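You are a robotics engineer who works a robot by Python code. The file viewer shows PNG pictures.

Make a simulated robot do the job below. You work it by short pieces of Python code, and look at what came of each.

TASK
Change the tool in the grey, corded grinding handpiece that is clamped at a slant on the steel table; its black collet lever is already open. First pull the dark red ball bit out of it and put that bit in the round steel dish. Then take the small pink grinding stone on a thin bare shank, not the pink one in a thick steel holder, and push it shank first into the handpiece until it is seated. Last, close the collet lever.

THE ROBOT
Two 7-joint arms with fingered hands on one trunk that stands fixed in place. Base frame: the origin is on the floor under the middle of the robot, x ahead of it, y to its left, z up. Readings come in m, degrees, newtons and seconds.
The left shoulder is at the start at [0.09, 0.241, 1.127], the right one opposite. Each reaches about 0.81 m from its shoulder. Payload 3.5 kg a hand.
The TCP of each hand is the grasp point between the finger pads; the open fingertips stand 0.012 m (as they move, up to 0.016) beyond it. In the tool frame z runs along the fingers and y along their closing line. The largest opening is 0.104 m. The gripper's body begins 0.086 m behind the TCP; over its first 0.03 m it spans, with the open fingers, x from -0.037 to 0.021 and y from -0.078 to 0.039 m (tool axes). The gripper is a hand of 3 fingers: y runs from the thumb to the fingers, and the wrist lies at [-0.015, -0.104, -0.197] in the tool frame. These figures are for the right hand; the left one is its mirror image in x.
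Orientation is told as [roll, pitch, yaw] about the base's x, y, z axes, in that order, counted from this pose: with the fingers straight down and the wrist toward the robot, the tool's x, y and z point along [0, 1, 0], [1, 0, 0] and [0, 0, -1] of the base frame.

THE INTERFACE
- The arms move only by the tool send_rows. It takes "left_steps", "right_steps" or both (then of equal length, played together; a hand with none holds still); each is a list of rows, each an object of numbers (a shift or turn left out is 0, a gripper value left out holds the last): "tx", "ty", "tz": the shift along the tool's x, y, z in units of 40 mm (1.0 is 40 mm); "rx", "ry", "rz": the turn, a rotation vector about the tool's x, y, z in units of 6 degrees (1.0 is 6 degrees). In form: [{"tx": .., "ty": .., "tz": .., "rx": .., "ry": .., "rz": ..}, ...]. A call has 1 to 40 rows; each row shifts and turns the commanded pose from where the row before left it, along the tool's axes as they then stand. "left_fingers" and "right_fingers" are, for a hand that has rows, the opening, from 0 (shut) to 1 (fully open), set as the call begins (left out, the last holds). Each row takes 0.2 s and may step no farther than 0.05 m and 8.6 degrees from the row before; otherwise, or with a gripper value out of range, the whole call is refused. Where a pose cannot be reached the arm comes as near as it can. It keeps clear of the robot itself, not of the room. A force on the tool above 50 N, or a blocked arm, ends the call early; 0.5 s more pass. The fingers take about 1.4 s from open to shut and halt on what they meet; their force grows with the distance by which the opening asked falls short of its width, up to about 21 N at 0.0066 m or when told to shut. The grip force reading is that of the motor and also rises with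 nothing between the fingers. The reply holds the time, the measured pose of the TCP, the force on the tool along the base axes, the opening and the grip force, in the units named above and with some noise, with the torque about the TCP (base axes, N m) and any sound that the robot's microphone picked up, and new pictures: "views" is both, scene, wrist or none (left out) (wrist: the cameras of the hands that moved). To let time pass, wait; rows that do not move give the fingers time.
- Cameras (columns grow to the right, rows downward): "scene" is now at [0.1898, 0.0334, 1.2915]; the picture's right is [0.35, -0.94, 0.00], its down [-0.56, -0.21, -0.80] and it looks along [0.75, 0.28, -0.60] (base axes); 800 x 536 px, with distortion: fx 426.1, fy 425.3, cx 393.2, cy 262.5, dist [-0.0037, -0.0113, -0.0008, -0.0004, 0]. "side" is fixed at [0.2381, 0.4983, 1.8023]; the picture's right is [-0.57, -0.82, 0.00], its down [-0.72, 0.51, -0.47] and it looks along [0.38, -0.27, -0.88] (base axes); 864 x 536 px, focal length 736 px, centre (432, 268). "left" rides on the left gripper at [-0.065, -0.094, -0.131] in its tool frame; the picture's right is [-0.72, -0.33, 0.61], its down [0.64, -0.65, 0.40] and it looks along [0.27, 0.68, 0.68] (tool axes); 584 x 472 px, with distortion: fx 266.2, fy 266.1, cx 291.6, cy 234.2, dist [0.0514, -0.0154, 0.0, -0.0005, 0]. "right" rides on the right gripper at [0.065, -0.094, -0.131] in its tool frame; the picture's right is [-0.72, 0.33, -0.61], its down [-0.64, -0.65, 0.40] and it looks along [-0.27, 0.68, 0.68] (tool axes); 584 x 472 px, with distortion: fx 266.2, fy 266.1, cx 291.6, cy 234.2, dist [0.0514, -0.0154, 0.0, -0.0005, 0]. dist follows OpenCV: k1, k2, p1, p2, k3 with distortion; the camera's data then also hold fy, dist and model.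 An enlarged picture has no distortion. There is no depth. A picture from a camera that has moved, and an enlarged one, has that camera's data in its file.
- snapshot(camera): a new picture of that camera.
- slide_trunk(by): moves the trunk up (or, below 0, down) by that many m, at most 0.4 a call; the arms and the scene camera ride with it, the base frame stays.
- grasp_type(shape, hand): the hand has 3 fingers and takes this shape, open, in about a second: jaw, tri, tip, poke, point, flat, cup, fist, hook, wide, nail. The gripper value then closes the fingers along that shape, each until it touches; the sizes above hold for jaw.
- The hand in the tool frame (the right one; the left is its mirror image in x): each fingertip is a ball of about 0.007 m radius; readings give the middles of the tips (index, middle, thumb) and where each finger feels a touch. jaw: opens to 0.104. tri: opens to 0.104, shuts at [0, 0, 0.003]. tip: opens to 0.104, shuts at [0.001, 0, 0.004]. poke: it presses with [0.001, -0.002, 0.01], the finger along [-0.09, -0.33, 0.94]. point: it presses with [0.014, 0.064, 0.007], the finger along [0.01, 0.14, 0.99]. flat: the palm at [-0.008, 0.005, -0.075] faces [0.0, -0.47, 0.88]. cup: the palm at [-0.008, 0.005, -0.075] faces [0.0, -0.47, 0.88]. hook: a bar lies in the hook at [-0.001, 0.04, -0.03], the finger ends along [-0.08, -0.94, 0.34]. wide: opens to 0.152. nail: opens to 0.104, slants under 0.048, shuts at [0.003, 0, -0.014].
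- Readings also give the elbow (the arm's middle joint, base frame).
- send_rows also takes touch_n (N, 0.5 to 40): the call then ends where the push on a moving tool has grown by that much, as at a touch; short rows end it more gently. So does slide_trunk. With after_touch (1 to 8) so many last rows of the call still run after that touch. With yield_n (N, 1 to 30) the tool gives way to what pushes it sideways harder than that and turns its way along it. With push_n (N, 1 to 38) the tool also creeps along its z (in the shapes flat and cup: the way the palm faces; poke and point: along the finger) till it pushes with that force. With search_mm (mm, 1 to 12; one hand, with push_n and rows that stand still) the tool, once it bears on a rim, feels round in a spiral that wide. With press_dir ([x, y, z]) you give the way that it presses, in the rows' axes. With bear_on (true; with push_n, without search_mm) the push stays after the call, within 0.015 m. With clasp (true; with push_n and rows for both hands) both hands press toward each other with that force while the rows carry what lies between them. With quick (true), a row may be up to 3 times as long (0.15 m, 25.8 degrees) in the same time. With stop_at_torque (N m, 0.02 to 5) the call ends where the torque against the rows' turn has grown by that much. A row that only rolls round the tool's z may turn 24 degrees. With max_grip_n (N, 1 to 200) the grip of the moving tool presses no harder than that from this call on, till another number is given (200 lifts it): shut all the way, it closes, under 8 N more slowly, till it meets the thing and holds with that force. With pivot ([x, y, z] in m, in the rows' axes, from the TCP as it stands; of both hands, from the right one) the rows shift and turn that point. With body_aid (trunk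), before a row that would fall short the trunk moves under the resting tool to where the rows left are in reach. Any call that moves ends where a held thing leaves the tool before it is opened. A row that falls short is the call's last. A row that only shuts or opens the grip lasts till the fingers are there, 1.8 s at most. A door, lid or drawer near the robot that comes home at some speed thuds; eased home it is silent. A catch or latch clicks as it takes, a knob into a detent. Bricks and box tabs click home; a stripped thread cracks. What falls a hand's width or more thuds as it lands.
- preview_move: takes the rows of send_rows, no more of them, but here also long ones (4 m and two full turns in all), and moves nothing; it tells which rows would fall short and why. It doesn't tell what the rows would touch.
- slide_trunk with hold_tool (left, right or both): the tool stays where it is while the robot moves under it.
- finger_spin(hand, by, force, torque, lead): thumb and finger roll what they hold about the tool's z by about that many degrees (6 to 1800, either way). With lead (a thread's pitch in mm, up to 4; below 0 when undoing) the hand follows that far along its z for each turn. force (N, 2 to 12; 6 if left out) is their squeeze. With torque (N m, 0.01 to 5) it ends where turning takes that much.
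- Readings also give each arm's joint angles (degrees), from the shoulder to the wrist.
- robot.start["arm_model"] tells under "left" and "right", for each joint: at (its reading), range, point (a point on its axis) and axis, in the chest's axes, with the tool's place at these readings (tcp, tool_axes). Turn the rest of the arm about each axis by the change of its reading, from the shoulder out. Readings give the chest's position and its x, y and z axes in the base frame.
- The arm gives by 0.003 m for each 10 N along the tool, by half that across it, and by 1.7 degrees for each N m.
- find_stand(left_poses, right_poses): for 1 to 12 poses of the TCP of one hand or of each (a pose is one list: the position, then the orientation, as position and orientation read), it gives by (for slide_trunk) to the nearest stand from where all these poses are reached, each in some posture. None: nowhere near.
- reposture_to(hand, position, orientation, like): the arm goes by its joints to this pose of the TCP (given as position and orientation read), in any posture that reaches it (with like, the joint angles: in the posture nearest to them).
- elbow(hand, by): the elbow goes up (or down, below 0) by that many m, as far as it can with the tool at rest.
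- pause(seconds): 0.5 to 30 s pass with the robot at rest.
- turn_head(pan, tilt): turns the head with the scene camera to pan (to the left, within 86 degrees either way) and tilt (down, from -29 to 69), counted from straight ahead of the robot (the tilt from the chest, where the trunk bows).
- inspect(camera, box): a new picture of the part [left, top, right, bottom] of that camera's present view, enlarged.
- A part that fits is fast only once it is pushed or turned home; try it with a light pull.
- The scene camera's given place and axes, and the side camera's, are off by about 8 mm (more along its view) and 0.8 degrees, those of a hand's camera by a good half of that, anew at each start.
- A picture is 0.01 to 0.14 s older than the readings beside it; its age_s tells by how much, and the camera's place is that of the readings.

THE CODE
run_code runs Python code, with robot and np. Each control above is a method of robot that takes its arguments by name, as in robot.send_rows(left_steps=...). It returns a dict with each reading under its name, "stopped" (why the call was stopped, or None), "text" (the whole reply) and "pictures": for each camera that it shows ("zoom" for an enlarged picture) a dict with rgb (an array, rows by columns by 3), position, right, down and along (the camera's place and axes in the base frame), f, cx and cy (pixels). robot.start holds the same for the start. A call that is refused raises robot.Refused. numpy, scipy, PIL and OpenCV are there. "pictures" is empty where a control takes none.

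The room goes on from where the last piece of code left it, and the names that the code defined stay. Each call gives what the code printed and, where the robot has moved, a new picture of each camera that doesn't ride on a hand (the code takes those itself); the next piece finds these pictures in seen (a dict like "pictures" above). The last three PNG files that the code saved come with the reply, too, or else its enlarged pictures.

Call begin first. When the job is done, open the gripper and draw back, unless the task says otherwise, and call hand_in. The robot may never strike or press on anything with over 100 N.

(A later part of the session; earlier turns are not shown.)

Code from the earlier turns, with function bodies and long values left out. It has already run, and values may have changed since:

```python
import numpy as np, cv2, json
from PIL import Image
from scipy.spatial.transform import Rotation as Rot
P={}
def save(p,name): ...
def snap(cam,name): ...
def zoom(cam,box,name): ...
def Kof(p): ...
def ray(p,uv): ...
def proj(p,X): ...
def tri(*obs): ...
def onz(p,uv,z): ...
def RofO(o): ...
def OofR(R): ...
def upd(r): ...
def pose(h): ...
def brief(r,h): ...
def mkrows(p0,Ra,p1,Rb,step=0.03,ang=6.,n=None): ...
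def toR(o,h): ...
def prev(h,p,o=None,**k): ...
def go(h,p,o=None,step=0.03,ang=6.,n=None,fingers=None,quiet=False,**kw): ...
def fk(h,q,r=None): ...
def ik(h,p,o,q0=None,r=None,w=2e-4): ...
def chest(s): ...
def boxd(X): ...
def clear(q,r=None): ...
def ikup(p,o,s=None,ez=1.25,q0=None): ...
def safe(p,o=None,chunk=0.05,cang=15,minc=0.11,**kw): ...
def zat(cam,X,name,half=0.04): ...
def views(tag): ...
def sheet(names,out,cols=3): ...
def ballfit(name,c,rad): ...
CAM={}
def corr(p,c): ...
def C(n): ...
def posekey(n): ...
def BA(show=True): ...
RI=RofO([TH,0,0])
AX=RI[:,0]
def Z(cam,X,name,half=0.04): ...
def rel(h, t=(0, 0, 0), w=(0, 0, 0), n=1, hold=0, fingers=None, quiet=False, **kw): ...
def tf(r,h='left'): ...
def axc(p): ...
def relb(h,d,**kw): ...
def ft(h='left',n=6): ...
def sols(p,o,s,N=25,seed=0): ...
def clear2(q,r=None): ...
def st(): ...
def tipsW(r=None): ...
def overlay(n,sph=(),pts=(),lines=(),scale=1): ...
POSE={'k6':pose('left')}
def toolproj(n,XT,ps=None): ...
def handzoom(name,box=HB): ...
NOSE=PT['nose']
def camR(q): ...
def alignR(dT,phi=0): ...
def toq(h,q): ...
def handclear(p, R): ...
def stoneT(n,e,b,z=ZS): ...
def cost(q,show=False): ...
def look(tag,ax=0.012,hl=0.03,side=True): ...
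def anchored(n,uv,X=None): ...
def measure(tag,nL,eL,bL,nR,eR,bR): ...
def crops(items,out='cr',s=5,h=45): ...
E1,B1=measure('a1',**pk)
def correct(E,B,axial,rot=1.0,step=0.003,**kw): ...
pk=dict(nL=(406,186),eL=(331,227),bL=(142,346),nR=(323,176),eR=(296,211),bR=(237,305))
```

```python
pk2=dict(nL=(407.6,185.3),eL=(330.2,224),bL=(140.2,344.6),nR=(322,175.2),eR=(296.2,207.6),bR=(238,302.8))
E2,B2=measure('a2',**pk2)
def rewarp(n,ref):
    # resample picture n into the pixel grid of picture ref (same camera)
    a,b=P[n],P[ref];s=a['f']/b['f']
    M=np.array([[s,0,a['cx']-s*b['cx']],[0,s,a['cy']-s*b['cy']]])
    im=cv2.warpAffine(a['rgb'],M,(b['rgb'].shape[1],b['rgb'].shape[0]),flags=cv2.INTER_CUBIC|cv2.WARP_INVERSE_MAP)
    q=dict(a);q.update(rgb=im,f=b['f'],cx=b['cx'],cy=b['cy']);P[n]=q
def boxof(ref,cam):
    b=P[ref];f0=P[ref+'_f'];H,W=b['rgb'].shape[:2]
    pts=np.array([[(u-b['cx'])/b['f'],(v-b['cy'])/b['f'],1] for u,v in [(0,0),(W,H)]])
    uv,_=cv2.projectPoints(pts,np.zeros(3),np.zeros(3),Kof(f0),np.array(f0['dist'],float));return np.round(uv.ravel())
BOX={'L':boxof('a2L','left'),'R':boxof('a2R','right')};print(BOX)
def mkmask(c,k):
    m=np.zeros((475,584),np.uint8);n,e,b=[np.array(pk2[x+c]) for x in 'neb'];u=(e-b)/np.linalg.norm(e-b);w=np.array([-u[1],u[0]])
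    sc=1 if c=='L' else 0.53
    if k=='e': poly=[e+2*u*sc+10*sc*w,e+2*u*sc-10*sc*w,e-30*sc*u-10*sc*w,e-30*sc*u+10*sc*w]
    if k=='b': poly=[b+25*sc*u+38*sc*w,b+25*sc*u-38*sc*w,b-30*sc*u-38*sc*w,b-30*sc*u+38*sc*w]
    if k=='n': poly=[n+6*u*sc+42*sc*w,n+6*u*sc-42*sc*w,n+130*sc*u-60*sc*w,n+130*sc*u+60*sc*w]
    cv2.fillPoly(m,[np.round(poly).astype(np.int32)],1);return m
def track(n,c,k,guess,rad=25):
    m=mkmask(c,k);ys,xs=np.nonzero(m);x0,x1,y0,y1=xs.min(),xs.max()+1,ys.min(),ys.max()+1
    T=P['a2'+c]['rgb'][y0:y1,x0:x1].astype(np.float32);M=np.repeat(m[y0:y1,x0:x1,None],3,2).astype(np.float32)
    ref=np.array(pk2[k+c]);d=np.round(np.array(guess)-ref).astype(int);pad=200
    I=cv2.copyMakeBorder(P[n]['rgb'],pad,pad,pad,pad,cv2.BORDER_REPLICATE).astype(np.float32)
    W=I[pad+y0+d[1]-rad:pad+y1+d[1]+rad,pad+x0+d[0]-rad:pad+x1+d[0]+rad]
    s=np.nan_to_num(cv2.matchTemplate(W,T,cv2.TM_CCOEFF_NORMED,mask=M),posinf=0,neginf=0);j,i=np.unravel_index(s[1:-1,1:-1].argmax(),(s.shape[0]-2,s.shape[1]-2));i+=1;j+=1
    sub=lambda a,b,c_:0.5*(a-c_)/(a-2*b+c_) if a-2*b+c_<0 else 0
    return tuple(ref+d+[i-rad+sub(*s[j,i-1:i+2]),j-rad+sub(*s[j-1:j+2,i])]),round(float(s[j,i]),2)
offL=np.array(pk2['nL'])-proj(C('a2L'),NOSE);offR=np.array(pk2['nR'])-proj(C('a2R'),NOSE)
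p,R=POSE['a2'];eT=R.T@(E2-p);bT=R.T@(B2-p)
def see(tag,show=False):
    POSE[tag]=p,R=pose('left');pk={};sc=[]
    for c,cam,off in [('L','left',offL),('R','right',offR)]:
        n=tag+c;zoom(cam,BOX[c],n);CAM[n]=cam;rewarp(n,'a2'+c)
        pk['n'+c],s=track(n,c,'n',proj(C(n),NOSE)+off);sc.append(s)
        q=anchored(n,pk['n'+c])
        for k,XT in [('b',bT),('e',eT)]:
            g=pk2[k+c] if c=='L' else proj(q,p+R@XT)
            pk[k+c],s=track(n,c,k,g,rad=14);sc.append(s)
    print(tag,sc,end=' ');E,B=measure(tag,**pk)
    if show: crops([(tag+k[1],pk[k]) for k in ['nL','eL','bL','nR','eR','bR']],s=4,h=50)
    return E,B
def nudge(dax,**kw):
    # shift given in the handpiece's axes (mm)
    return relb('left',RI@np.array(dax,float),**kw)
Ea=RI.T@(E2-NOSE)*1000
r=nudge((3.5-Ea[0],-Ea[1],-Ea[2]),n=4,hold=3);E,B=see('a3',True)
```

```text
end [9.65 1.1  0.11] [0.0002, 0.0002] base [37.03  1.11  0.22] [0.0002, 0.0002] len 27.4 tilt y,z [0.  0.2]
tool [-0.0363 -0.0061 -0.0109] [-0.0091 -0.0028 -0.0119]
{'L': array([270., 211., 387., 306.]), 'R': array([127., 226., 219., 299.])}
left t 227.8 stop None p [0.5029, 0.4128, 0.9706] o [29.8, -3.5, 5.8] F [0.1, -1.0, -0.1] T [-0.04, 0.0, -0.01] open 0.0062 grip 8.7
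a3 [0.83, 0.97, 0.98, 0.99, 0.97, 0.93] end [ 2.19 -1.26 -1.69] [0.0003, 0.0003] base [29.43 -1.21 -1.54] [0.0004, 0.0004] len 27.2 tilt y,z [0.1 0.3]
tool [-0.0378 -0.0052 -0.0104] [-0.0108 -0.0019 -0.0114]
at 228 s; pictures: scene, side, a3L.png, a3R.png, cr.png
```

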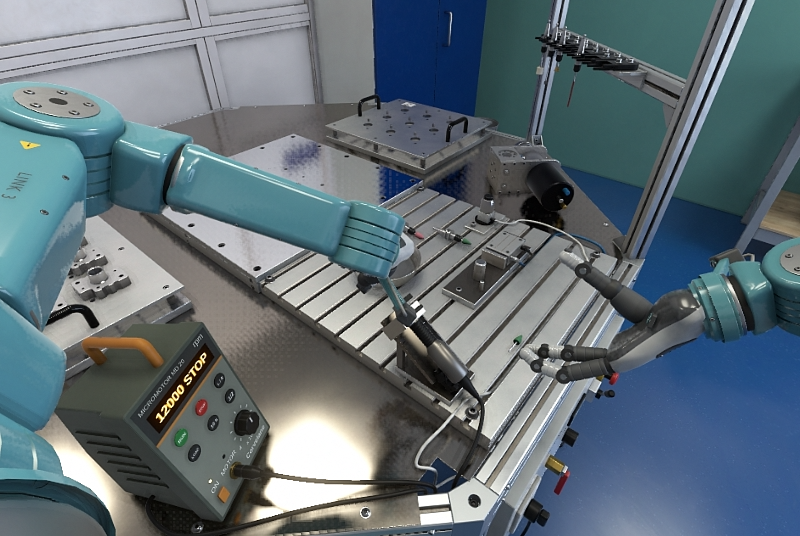

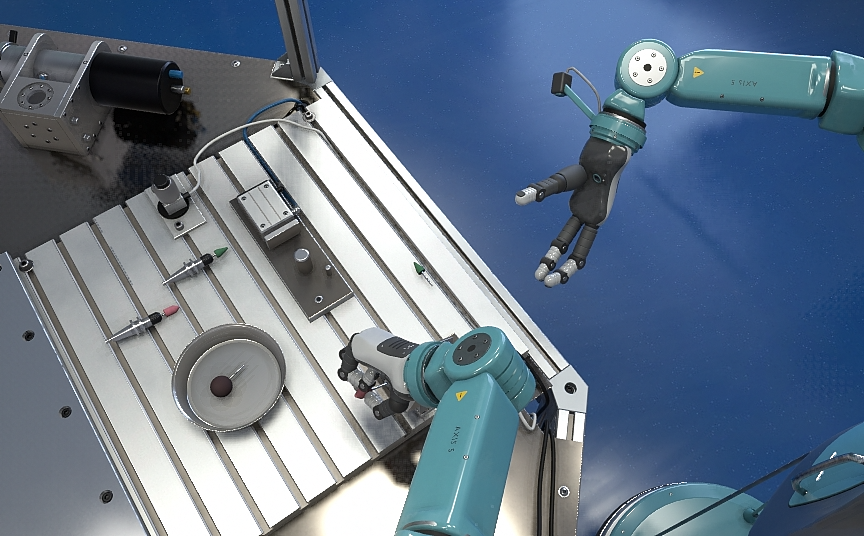

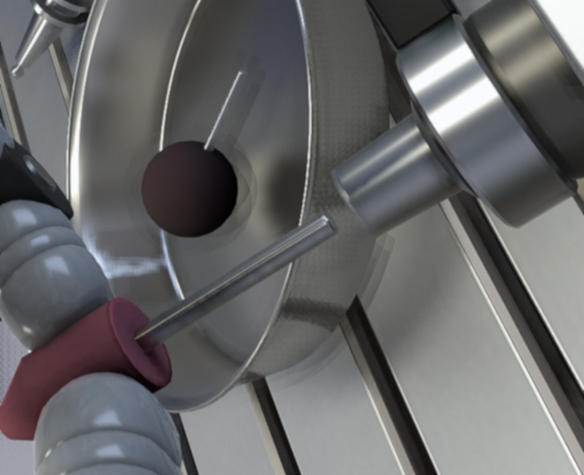

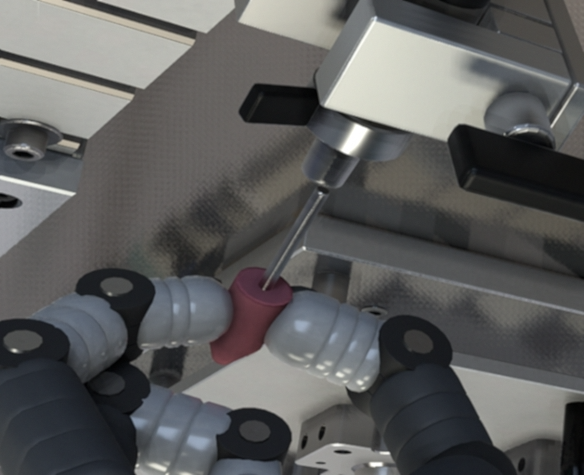

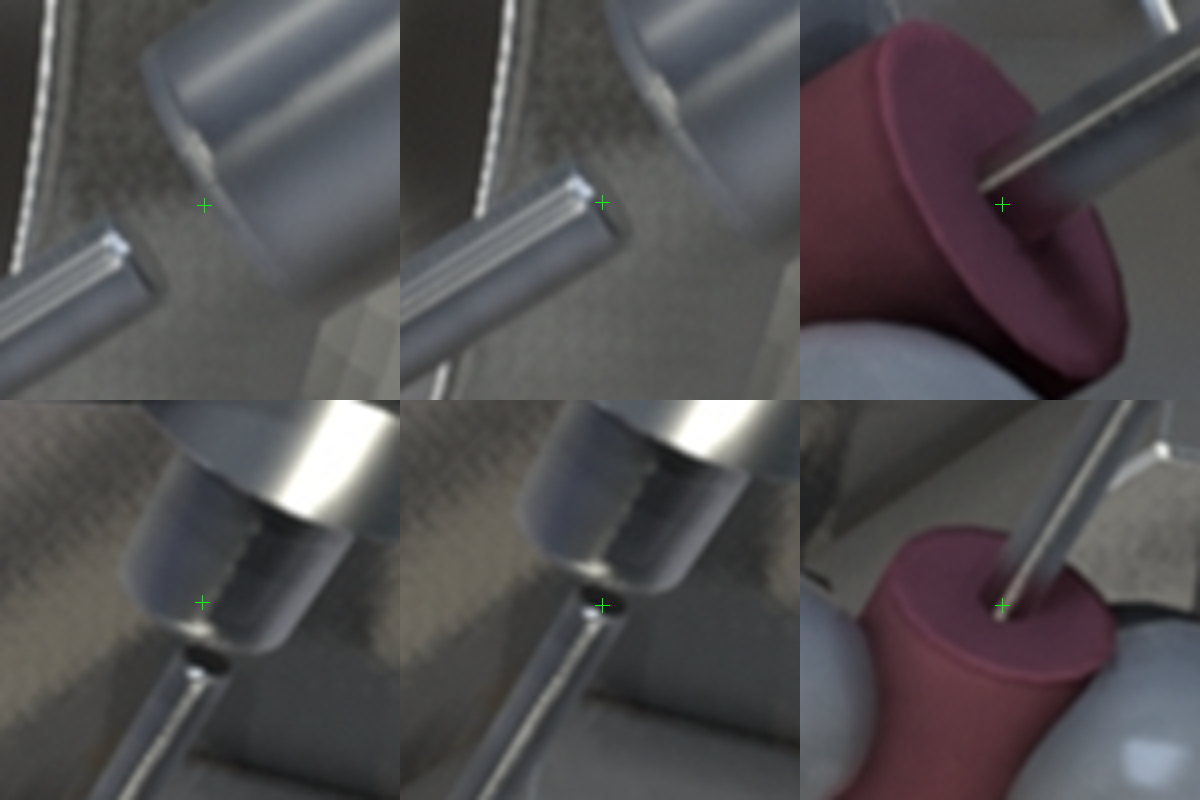

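```python
def track(n,c,k,guess,rad=25):
    rn,ref,m=TPL[k+c];ys,xs=np.nonzero(m);x0,x1,y0,y1=xs.min(),xs.max()+1,ys.min(),ys.max()+1
    T=P[rn]['rgb'][y0:y1,x0:x1].astype(np.float32);M=np.repeat(m[y0:y1,x0:x1,None],3,2).astype(np.float32)
    ref=np.array(ref);d=np.round(np.array(guess)-ref).astype(int);pad=200
    I=cv2.copyMakeBorder(P[n]['rgb'],pad,pad,pad,pad,cv2.BORDER_REPLICATE).astype(np.float32)
    W=I[pad+y0+d[1]-rad:pad+y1+d[1]+rad,pad+x0+d[0]-rad:pad+x1+d[0]+rad]
    s=np.nan_to_num(cv2.matchTemplate(W,T,cv2.TM_CCOEFF_NORMED,mask=M),posinf=0,neginf=0);j,i=np.unravel_index(s[1:-1,1:-1].argmax(),(s.shape[0]-2,s.shape[1]-2));i+=1;j+=1
    sub=lambda a,b,c_:0.5*(a-c_)/(a-2*b+c_) if a-2*b+c_<0 else 0
    return tuple(ref+d+[i-rad+sub(*s[j,i-1:i+2]),j-rad+sub(*s[j-1:j+2,i])]),round(float(s[j,i]),2)
TPL={k+c:('a2'+c,pk2[k+c],mkmask(c,k)) for k in 'neb' for c in 'LR'}
old=track('a3L','L','n',proj(C('a3L'),NOSE)+offL)[0];nL3=np.array(old)+[3.8,-5.2];print(nL3)
m=np.zeros((475,584),np.uint8);cv2.fillPoly(m,[np.array([[329,168],[408,112],[394,50],[450,15],[530,180],[520,228],[460,196],[378,238],[352,208]],np.int32)],1)
TPL['nL']=('a3L',tuple(nL3),m);offL=nL3-proj(C('a3L'),NOSE)
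def measure(tag,nL,eL,bL,nR,eR,bR):
    qL=anchored(tag+'L',nL);qR=anchored(tag+'R',nR)
    e=tri((qL,eL),(qR,eR));b=tri((qL,bL),(qR,bR))
    E=RI.T@(e[0]-NOSE)*1000;B=RI.T@(b[0]-NOSE)*1000;d=B-E;p,R=POSE[tag]
    print('end',E.round(2),e[1][0],'base',B.round(2),'tilt',np.degrees(np.arctan2(d[1:],d[0])).round(1),'| by reading',(RI.T@(p+R@eT-NOSE)*1000).round(2))
    return e[0],b[0]
E,B=see('a4')
for d in [(1.0,0.4,0.4),(0,0.4,0.4),(0,0,0),(0,0.3,0.3),(-0.4,0,0),(-0.4,0,0)]:
    r=nudge(d,hold=3,quiet=True);print(d,r['left_joint angles'],r['chest position']);E,B=see('a4')
E,B=see('a4',True)
```

```text
[350.3192 205.7304]
a4 [1.0, 0.97, 0.98, 0.99, 0.97, 0.93] end [ 2.74 -1.42 -1.26] 0.0001 base [30.05 -1.4  -1.12] tilt [0.  0.3] | by reading [ 3.58 -2.3  -2.07]
(1.0, 0.4, 0.4) [107.2, 63.6, -122.4, 115.1, 33.3, -74.4, 65.2] [0.0366, -0.0007, 1.2365]
a4 [0.99, 1.0, 0.98, 0.99, 0.98, 0.94] end [ 4.1  -1.3  -0.36] 0.0 base [31.44 -1.29 -0.22] tilt [0.  0.3] | by reading [ 4.58 -3.03 -1.99]
(0, 0.4, 0.4) [107.2, 63.6, -122.4, 114.9, 33.4, -74.3, 65.1] [0.0366, -0.0007, 1.2365]
a4 [0.99, 0.99, 0.98, 1.0, 0.97, 0.95] end [ 4.76 -0.56  0.06] 0.0 base [32.05 -0.59  0.21] tilt [-0.1  0.3] | by reading [ 4.38 -1.36 -0.15]
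(0, 0, 0) [107.2, 63.6, -122.4, 114.9, 33.4, -74.3, 65.1] [0.0366, -0.0007, 1.2365]
a4 [0.98, 0.99, 0.98, 0.99, 0.97, 0.95] end [ 4.68 -0.53  0.01] 0.0 base [31.99 -0.55  0.17] tilt [-0.   0.3] | by reading [ 4.3  -1.43 -0.2 ]
(0, 0.3, 0.3) [107.2, 63.6, -122.4, 114.9, 33.4, -74.3, 65.1] [0.0366, -0.0007, 1.2365]
a4 [0.99, 0.99, 0.98, 1.0, 0.97, 0.94] end [ 4.71 -0.55  0.04] 0.0 base [32.01 -0.58  0.19] tilt [-0.   0.3] | by reading [ 4.29 -1.31 -0.21]
(-0.4, 0, 0) [107.2, 63.6, -122.4, 114.9, 33.4, -74.3, 65.1] [0.0366, -0.0007, 1.2365]
a4 [0.99, 0.99, 0.98, 1.0, 0.97, 0.94] end [ 4.71 -0.55  0.03] 0.0 base [32.02 -0.57  0.18] tilt [-0.   0.3] | by reading [ 4.29 -1.31 -0.21]
(-0.4, 0, 0) [107.0, 63.6, -122.4, 115.0, 33.2, -74.4, 65.3] [0.0366, -0.0007, 1.2365]
a4 [0.99, 1.0, 0.96, 0.99, 0.98, 0.9] end [ 3.55 -1.19  0.44] 0.0001 base [30.79 -1.15  0.53] tilt [0.1 0.2] | by reading [ 4.4  -1.53 -0.37]
a4 [0.99, 0.99, 0.96, 0.99, 0.98, 0.89] end [ 3.55 -1.19  0.45] 0.0001 base [30.8  -1.16  0.53] tilt [0.1 0.2] | by reading [ 4.4  -1.53 -0.37]
at 233 s; pictures: scene, side, a4L.png, a4R.png, cr.png
```

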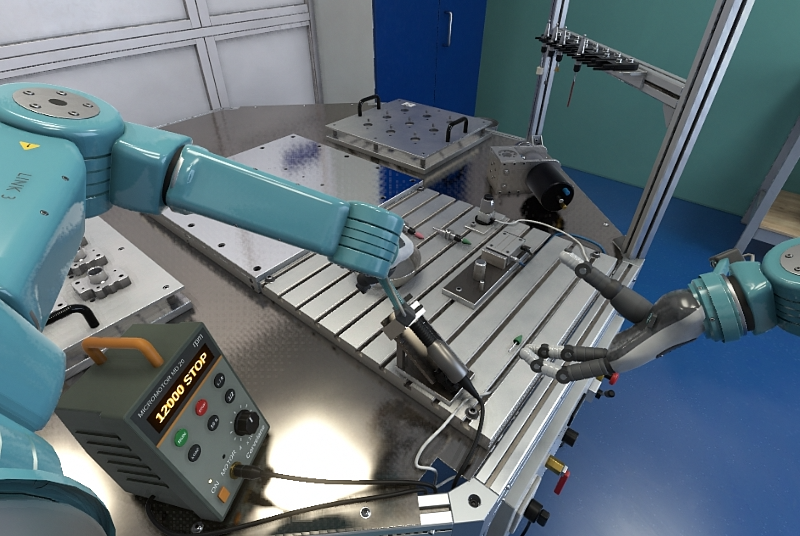

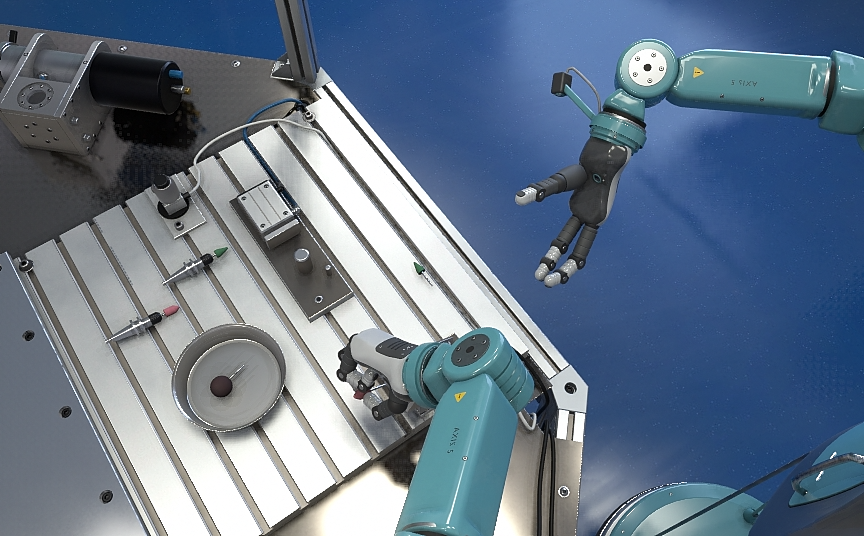

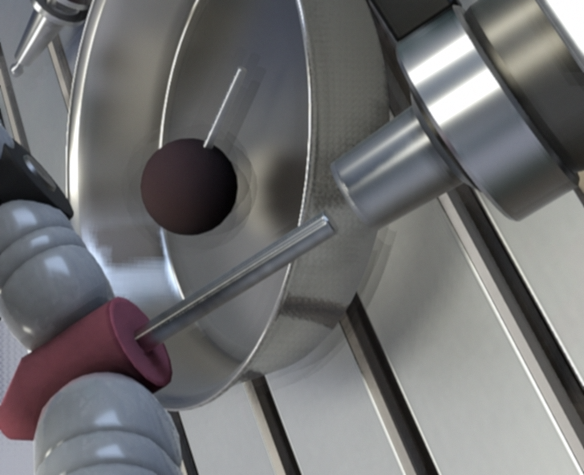

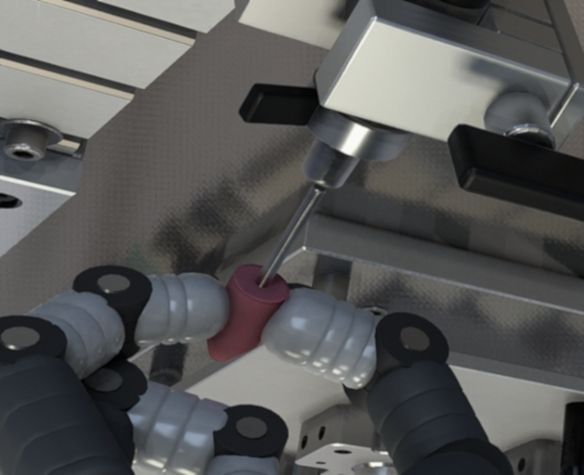

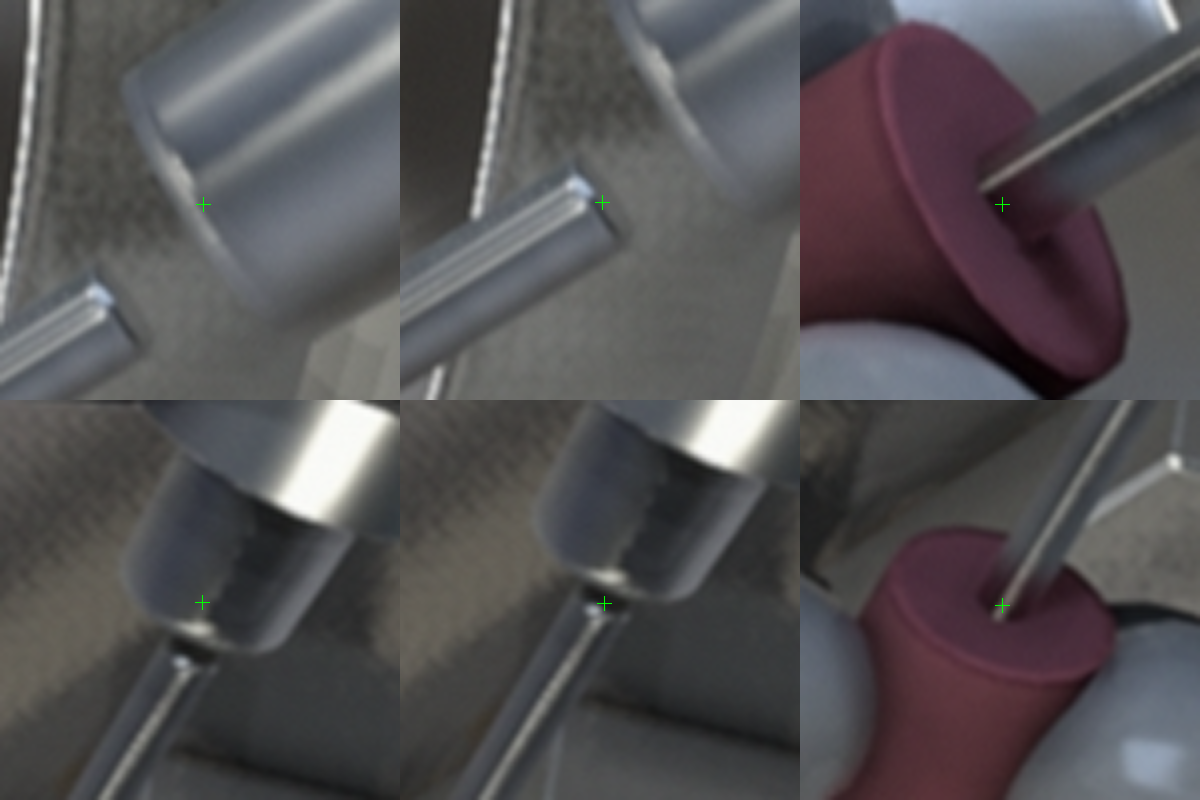

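```python
def axF(r): return RI.T@np.array(r['left_mean force'])
for i in range(12):
    Ea=RI.T@(E-NOSE)*1000;lat=np.hypot(Ea[1],Ea[2])
    if lat<0.4 and Ea[0]<1.6: print('ready');break
    da=-min(0.8,max(0,Ea[0]-1.2)) if Ea[0]>0.8 else 0.5
    r=nudge((da,-0.7*Ea[1],-0.7*Ea[2]),hold=3,quiet=True);print(axF(r).round(1),end=' ');E,B=see('a5')
E,B=see('a5',True)
```

```text
[-0.1 -0.4 -0. ] a5 [0.99, 0.99, 0.97, 0.99, 0.97, 0.91] end [3.43 0.23 0.44] 0.0 base [30.7   0.23  0.67] tilt [-0.   0.5] | by reading [ 4.45 -0.24  0.7 ]
[-0.1  0.2  0.2] a5 [0.99, 0.98, 0.95, 0.99, 0.96, 0.9] end [ 2.67  0.9  -0.03] 0.0 base [30.03  0.9   0.03] tilt [0.  0.1] | by reading [ 2.11  0.66 -0.08]
[-0.2 -0.   0.1] a5 [0.99, 0.96, 0.81, 0.99, 0.95, 0.64] end [2.01 0.16 0.18] 0.0006 base [28.81  0.1   0.62] tilt [-0.1  1. ] | by reading [ 1.29 -0.83 -0.68]
[ 0.2 -0.3  0.1] a5 [0.99, 0.99, 0.77, 0.98, 0.95, 0.8] end [ 0.89 -0.71  0.2 ] 0.0001 base [28.09 -0.72  0.26] tilt [-0.   0.1] | by reading [ 0.72 -2.16 -0.92]
[-0.1 -0.3  0.2] a5 [0.99, 0.97, 0.73, 0.97, 0.97, 0.72] end [ 1.17 -0.15 -0.04] 0.0003 base [27.3  0.  -0.2] tilt [ 0.3 -0.3] | by reading [ 0.06 -1.76  0.32]
ready
a5 [0.99, 0.97, 0.73, 0.97, 0.98, 0.72] end [ 1.17 -0.15 -0.04] 0.0003 base [27.29  0.   -0.2 ] tilt [ 0.3 -0.3] | by reading [ 0.06 -1.76  0.32]
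at 238 s; pictures: scene, side, a5L.png, a5R.png, cr.png
```

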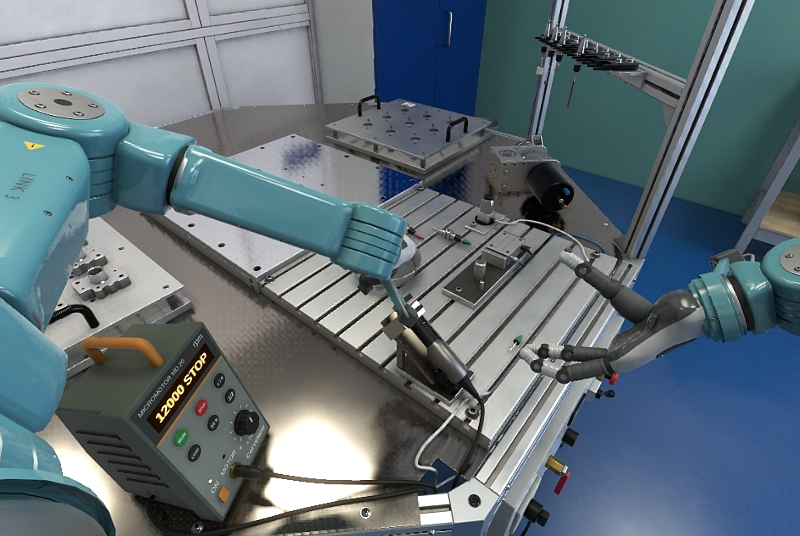

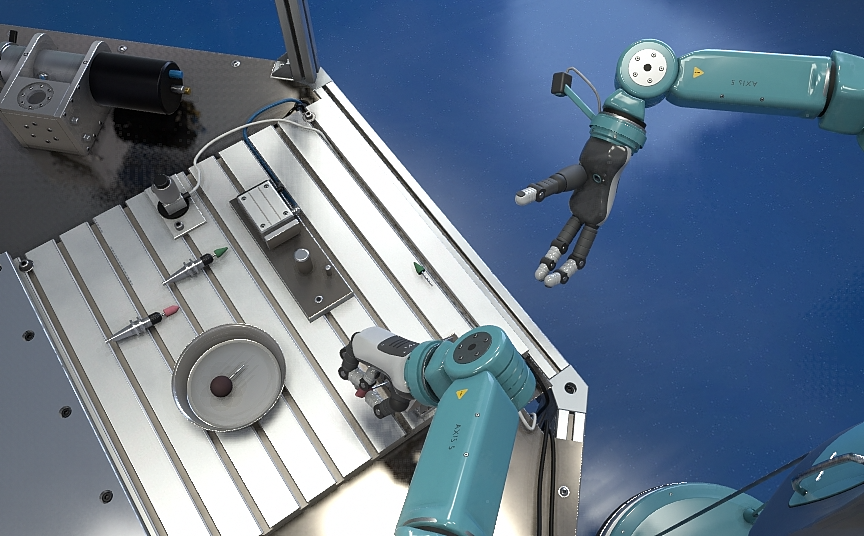

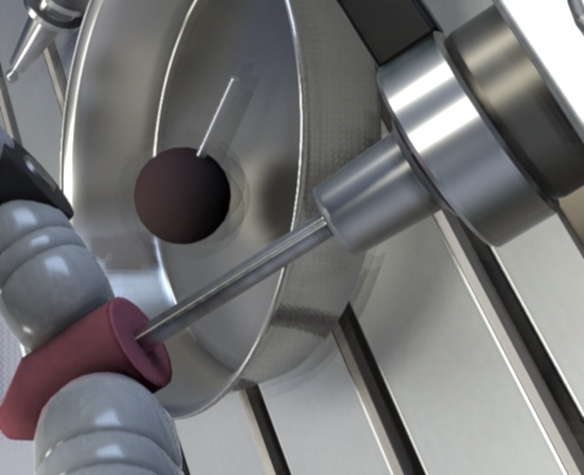

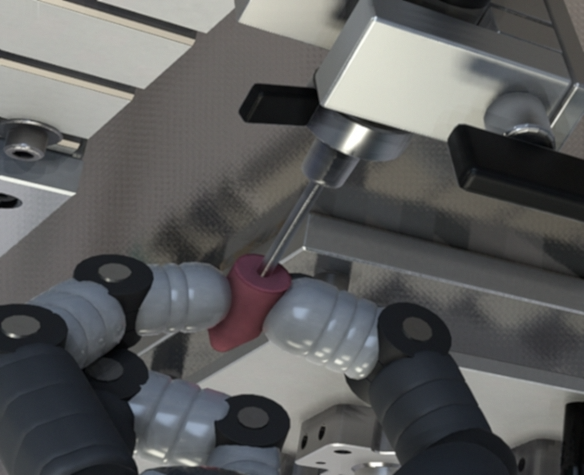

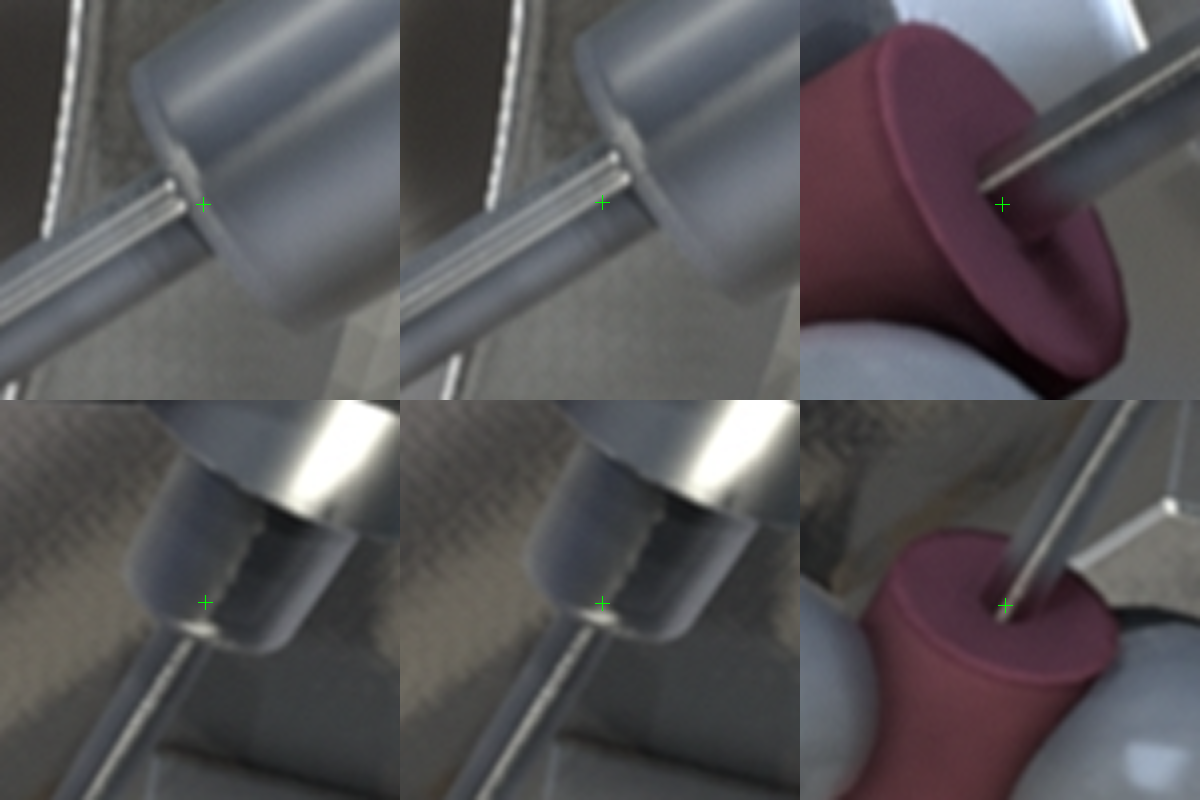

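```python
lastb={}
def seeb(tag):
    POSE[tag]=p,R=pose('left');pk={};sc=[];Q={}
    for c,cam,off in [('L','left',offL),('R','right',offR)]:
        n=tag+c;zoom(cam,BOX[c],n);CAM[n]=cam;rewarp(n,'a2'+c)
        pk['n'+c],s=track(n,c,'n',proj(C(n),NOSE)+off);sc.append(s)
        Q[c]=q=anchored(n,pk['n'+c])
        g=lastb.get('L',pk2['bL']) if c=='L' else proj(q,p+R@bT)
        pk['b'+c],s=track(n,c,'b',g,rad=22);sc.append(s);lastb[c]=pk['b'+c]
    b=tri((Q['L'],pk['bL']),(Q['R'],pk['bR']));Ba=RI.T@(b[0]-NOSE)*1000
    print(sc,'base',Ba.round(2),b[1][0],'bL',np.round(pk['bL'],1));return Ba
for i in range(4):
    r=nudge((-1.5,0,0),n=2,hold=4,quiet=True);F=axF(r);print('F',F.round(1),r.get('heard'),end=' ');Ba=seeb('a6')
    if F[0]>2.0 or r['stopped']:break
```

```text
F [0.1 0.1 0.1] None [0.97, 0.96, 0.93, 0.96] base [25.98  0.43  0.11] 0.0001 bL [140.4 345.1]
F [-0.2  0.1  0. ] None [0.96, 0.97, 0.86, 0.94] base [23.99  0.33  0.15] 0.0003 bL [140.4 344.7]
F [-0.1  0.   0. ] None [0.95, 0.93, 0.77, 0.93] base [22.84  0.15 -0.6 ] 0.0004 bL [140.9 345.3]
F [0.1 0.  0.4] None [0.94, 0.91, 0.64, 0.91] base [21.35 -0.02 -1.12] 0.0005 bL [142.  346.2]
at 243 s; pictures: scene, side, a6L.png, a6R.png
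```

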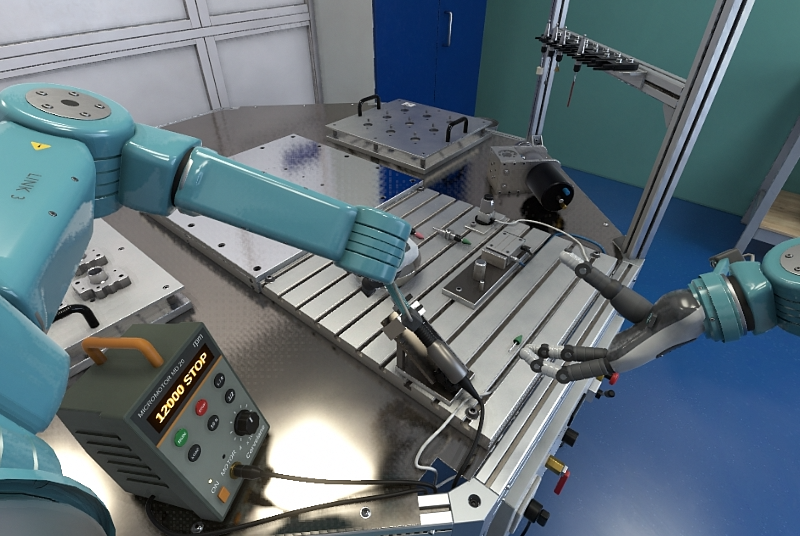

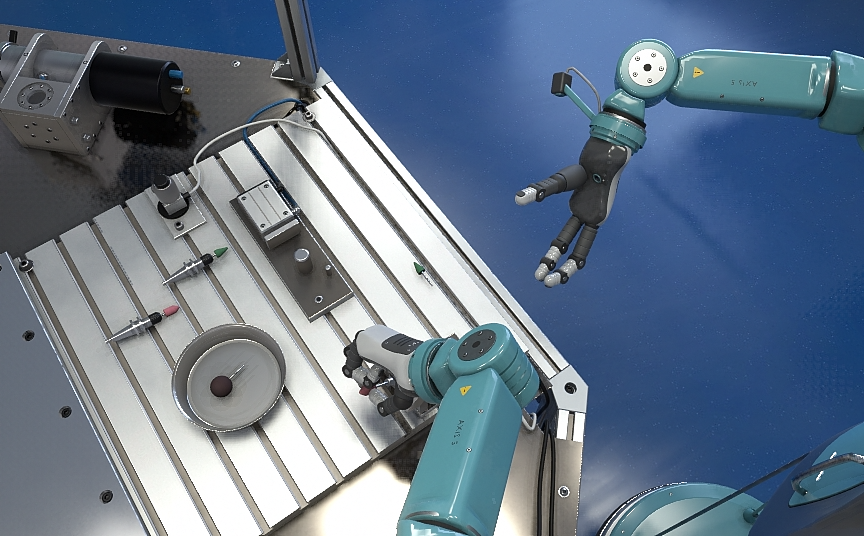

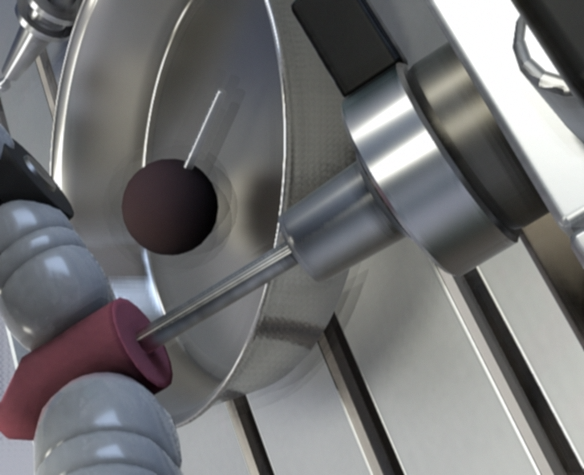

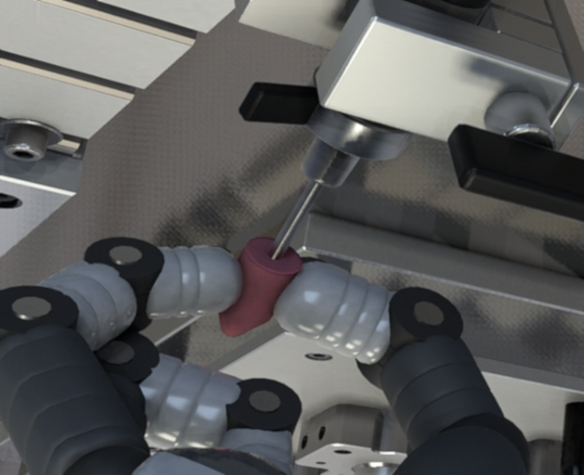

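```python
for i in range(7):
    dz=0.4*F[2]+(0.5 if i==0 else 0);dy=0.4*F[1]
    r=nudge((-1.5,dy,dz),n=2,hold=4,quiet=True);F=axF(r);print('F',F.round(1),r.get('heard'),axc(r['left_position']),end=' ');Ba=seeb('a7')
    if F[0]>2.5 or r['stopped'] or r.get('heard'):break
print(handclear(*pose('left')))
```

```text
F [-0.   0.   0.2] None [30.   1.4 11.3] [0.93, 0.92, 0.61, 0.94] base [20.38 -0.26 -0.42] 0.0004 bL [140.3 345.1]
F [-0.1  0.2 -0.1] None [29.2  1.1 11.7] [0.9, 0.87, 0.48, 0.92] base [18.35 -0.84 -0.83] 0.0004 bL [140.9 345.4]
F [-0.  -0.   0.2] None [26.4  0.3 12.5] [0.88, 0.82, 0.34, 0.26] base [17.28  1.87  3.75] 0.0006 bL [141.5 345.2]
F [ 0.1 -0.5 -0.1] None [26.3  3.  12.1] [0.85, 0.84, 0.29, 0.14] base [18.44  4.12  4.08] 0.0017 bL [140.6 346.7]
F [ 0.1  0.  -0.3] None [24.5 -0.  11.9] [0.83, 0.89, 0.27, 0.25] base [11.05 -4.14 -5.86] 0.0007 bL [140.2 345.4]
F [-0.1  0.  -0.1] None [22.9 -0.1 11.6] [0.78, 0.93, 0.26, 0.28] base [13.35  1.31  1.19] 0.002 bL [140.9 345.1]
F [-0.1  0.1 -0.1] None [21.8  0.4 12.7] [0.76, 0.92, 0.27, 0.32] base [14.02  0.84 -0.61] 0.0041 bL [140.1 343. ]
(0.032, 16)
at 252 s; pictures: scene, side, a7L.png, a7R.png
```

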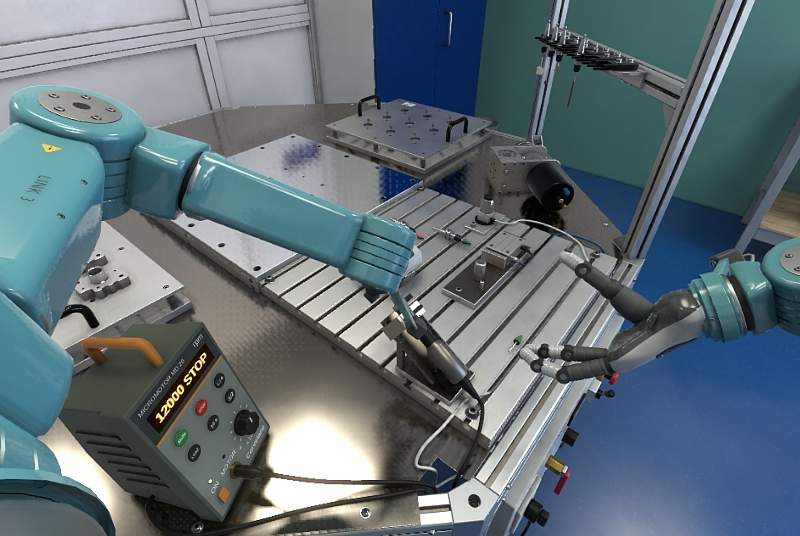

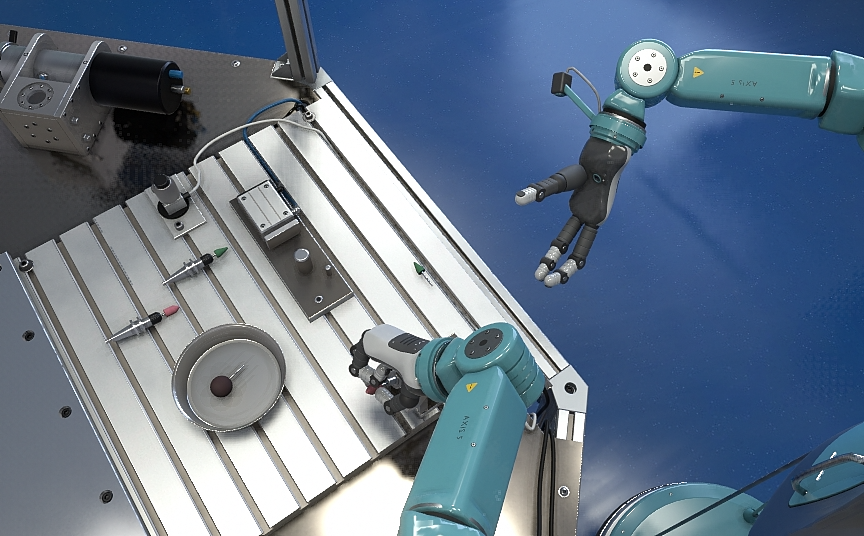

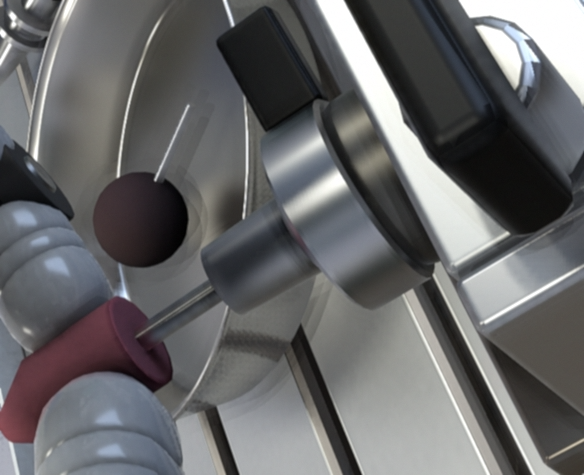

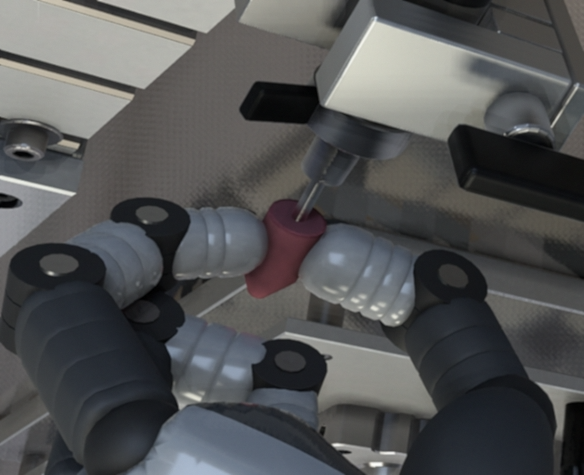

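```python
def shots(tag):
    for c,cam in [('L','left'),('R','right')]:
        n=tag+c;zoom(cam,BOX[c],n);CAM[n]=cam
    POSE[tag]=pose('left')
for i in range(8):
    r=nudge((-1.0,0.4*F[1],0.4*F[2]),n=1,hold=4,quiet=True);F=axF(r);print('F',F.round(1),r.get('heard'),axc(r['left_position']),r['left_touch'])
    if F[0]>3 or r['stopped'] or r.get('heard'):break
shots('a8')
```

```text
F [ 1.9  0.1 -0.2] None [21.5  0.3 13.2] [[-0.0025, 0.0046, -0.0134], None, [-0.0027, -0.0081, -0.0137]]
F [ 3.9  0.2 -0.3] None [20.9  0.3 13.2] [[-0.0041, 0.0044, -0.0125], None, [-0.003, -0.0066, -0.013]]
at 254 s; pictures: scene, side, a8L.png, a8R.png
```

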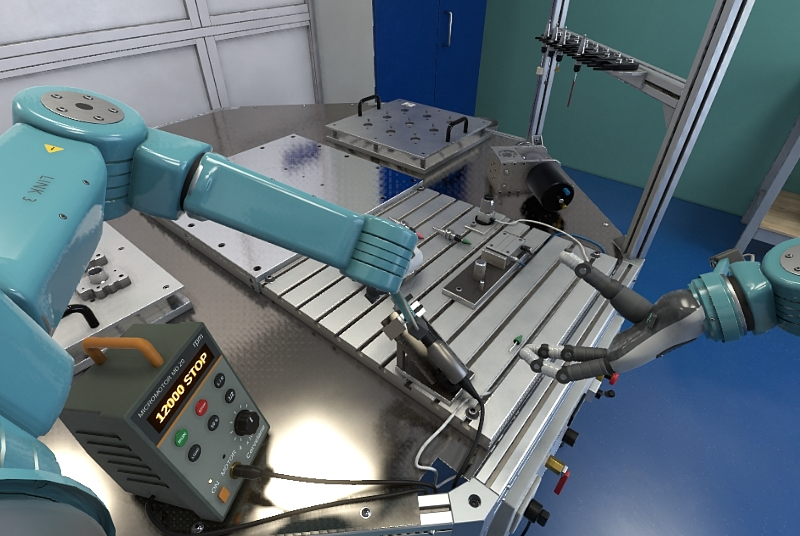

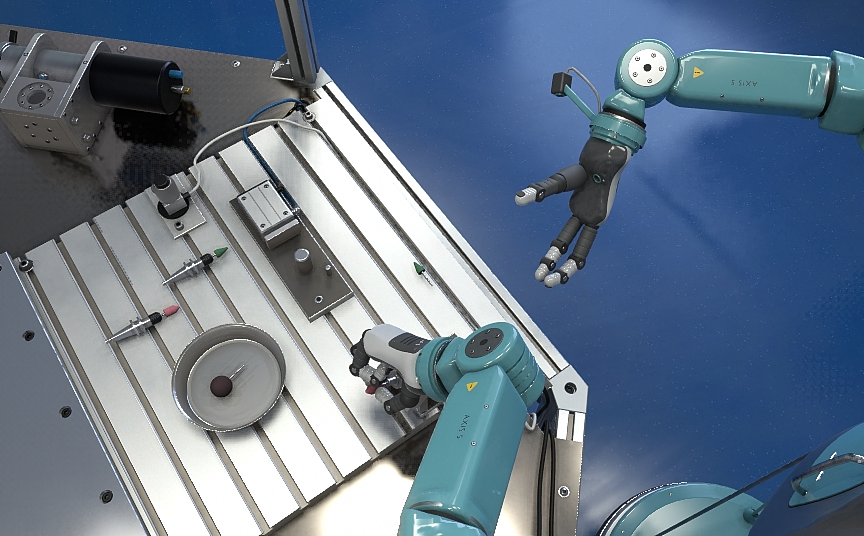

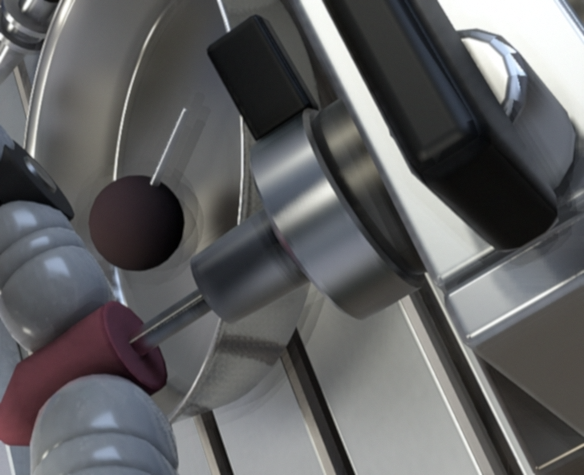

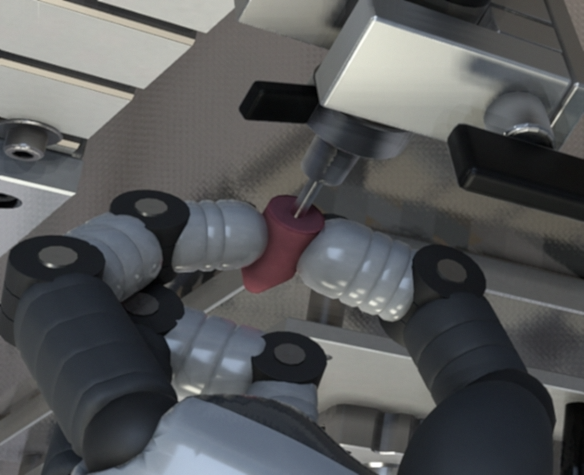

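```python
r=rel('left',hold=5,max_grip_n=16,quiet=True);F=axF(r);print('F',F.round(1),r.get('heard'),r['left_grip_force'],r['left_touch'],r['left_fingertips'])
for i in range(7):
    r=nudge((-1.0,0.4*F[1],0.4*F[2]),n=1,hold=4,quiet=True);F=axF(r);print('F',F.round(1),r.get('heard'),axc(r['left_position']),r['left_touch'])
    if F[0]>11 or r['stopped'] or r.get('heard'):break
shots('a9')
```

```text
F [ 6.   0.6 -0.6] snap 15.6 [[-0.0041, 0.0038, -0.0117], None, [-0.0032, -0.0068, -0.0136]] [[-0.0066, 0.0083, -0.0143], [0.009, -0.0023, -0.0598], [-0.002, -0.0122, -0.0143]]
F [ 4.5  0.2 -0.8] None [20.3  1.9 12.6] [[-0.0021, 0.0041, -0.0107], None, [-0.0011, -0.0074, -0.0125]]
F [ 6.8 -1.3 -0.8] None [20.3  2.  12.6] [[-0.0013, 0.0042, -0.0111], None, [-0.0018, -0.0069, -0.0132]]
F [11.5 -0.2 -0.3] None [20.1  1.8 12.5] [[-0.0025, 0.004, -0.011], None, [-0.0033, -0.0071, -0.0136]]
at 259 s; pictures: scene, side, a9L.png, a9R.png
```

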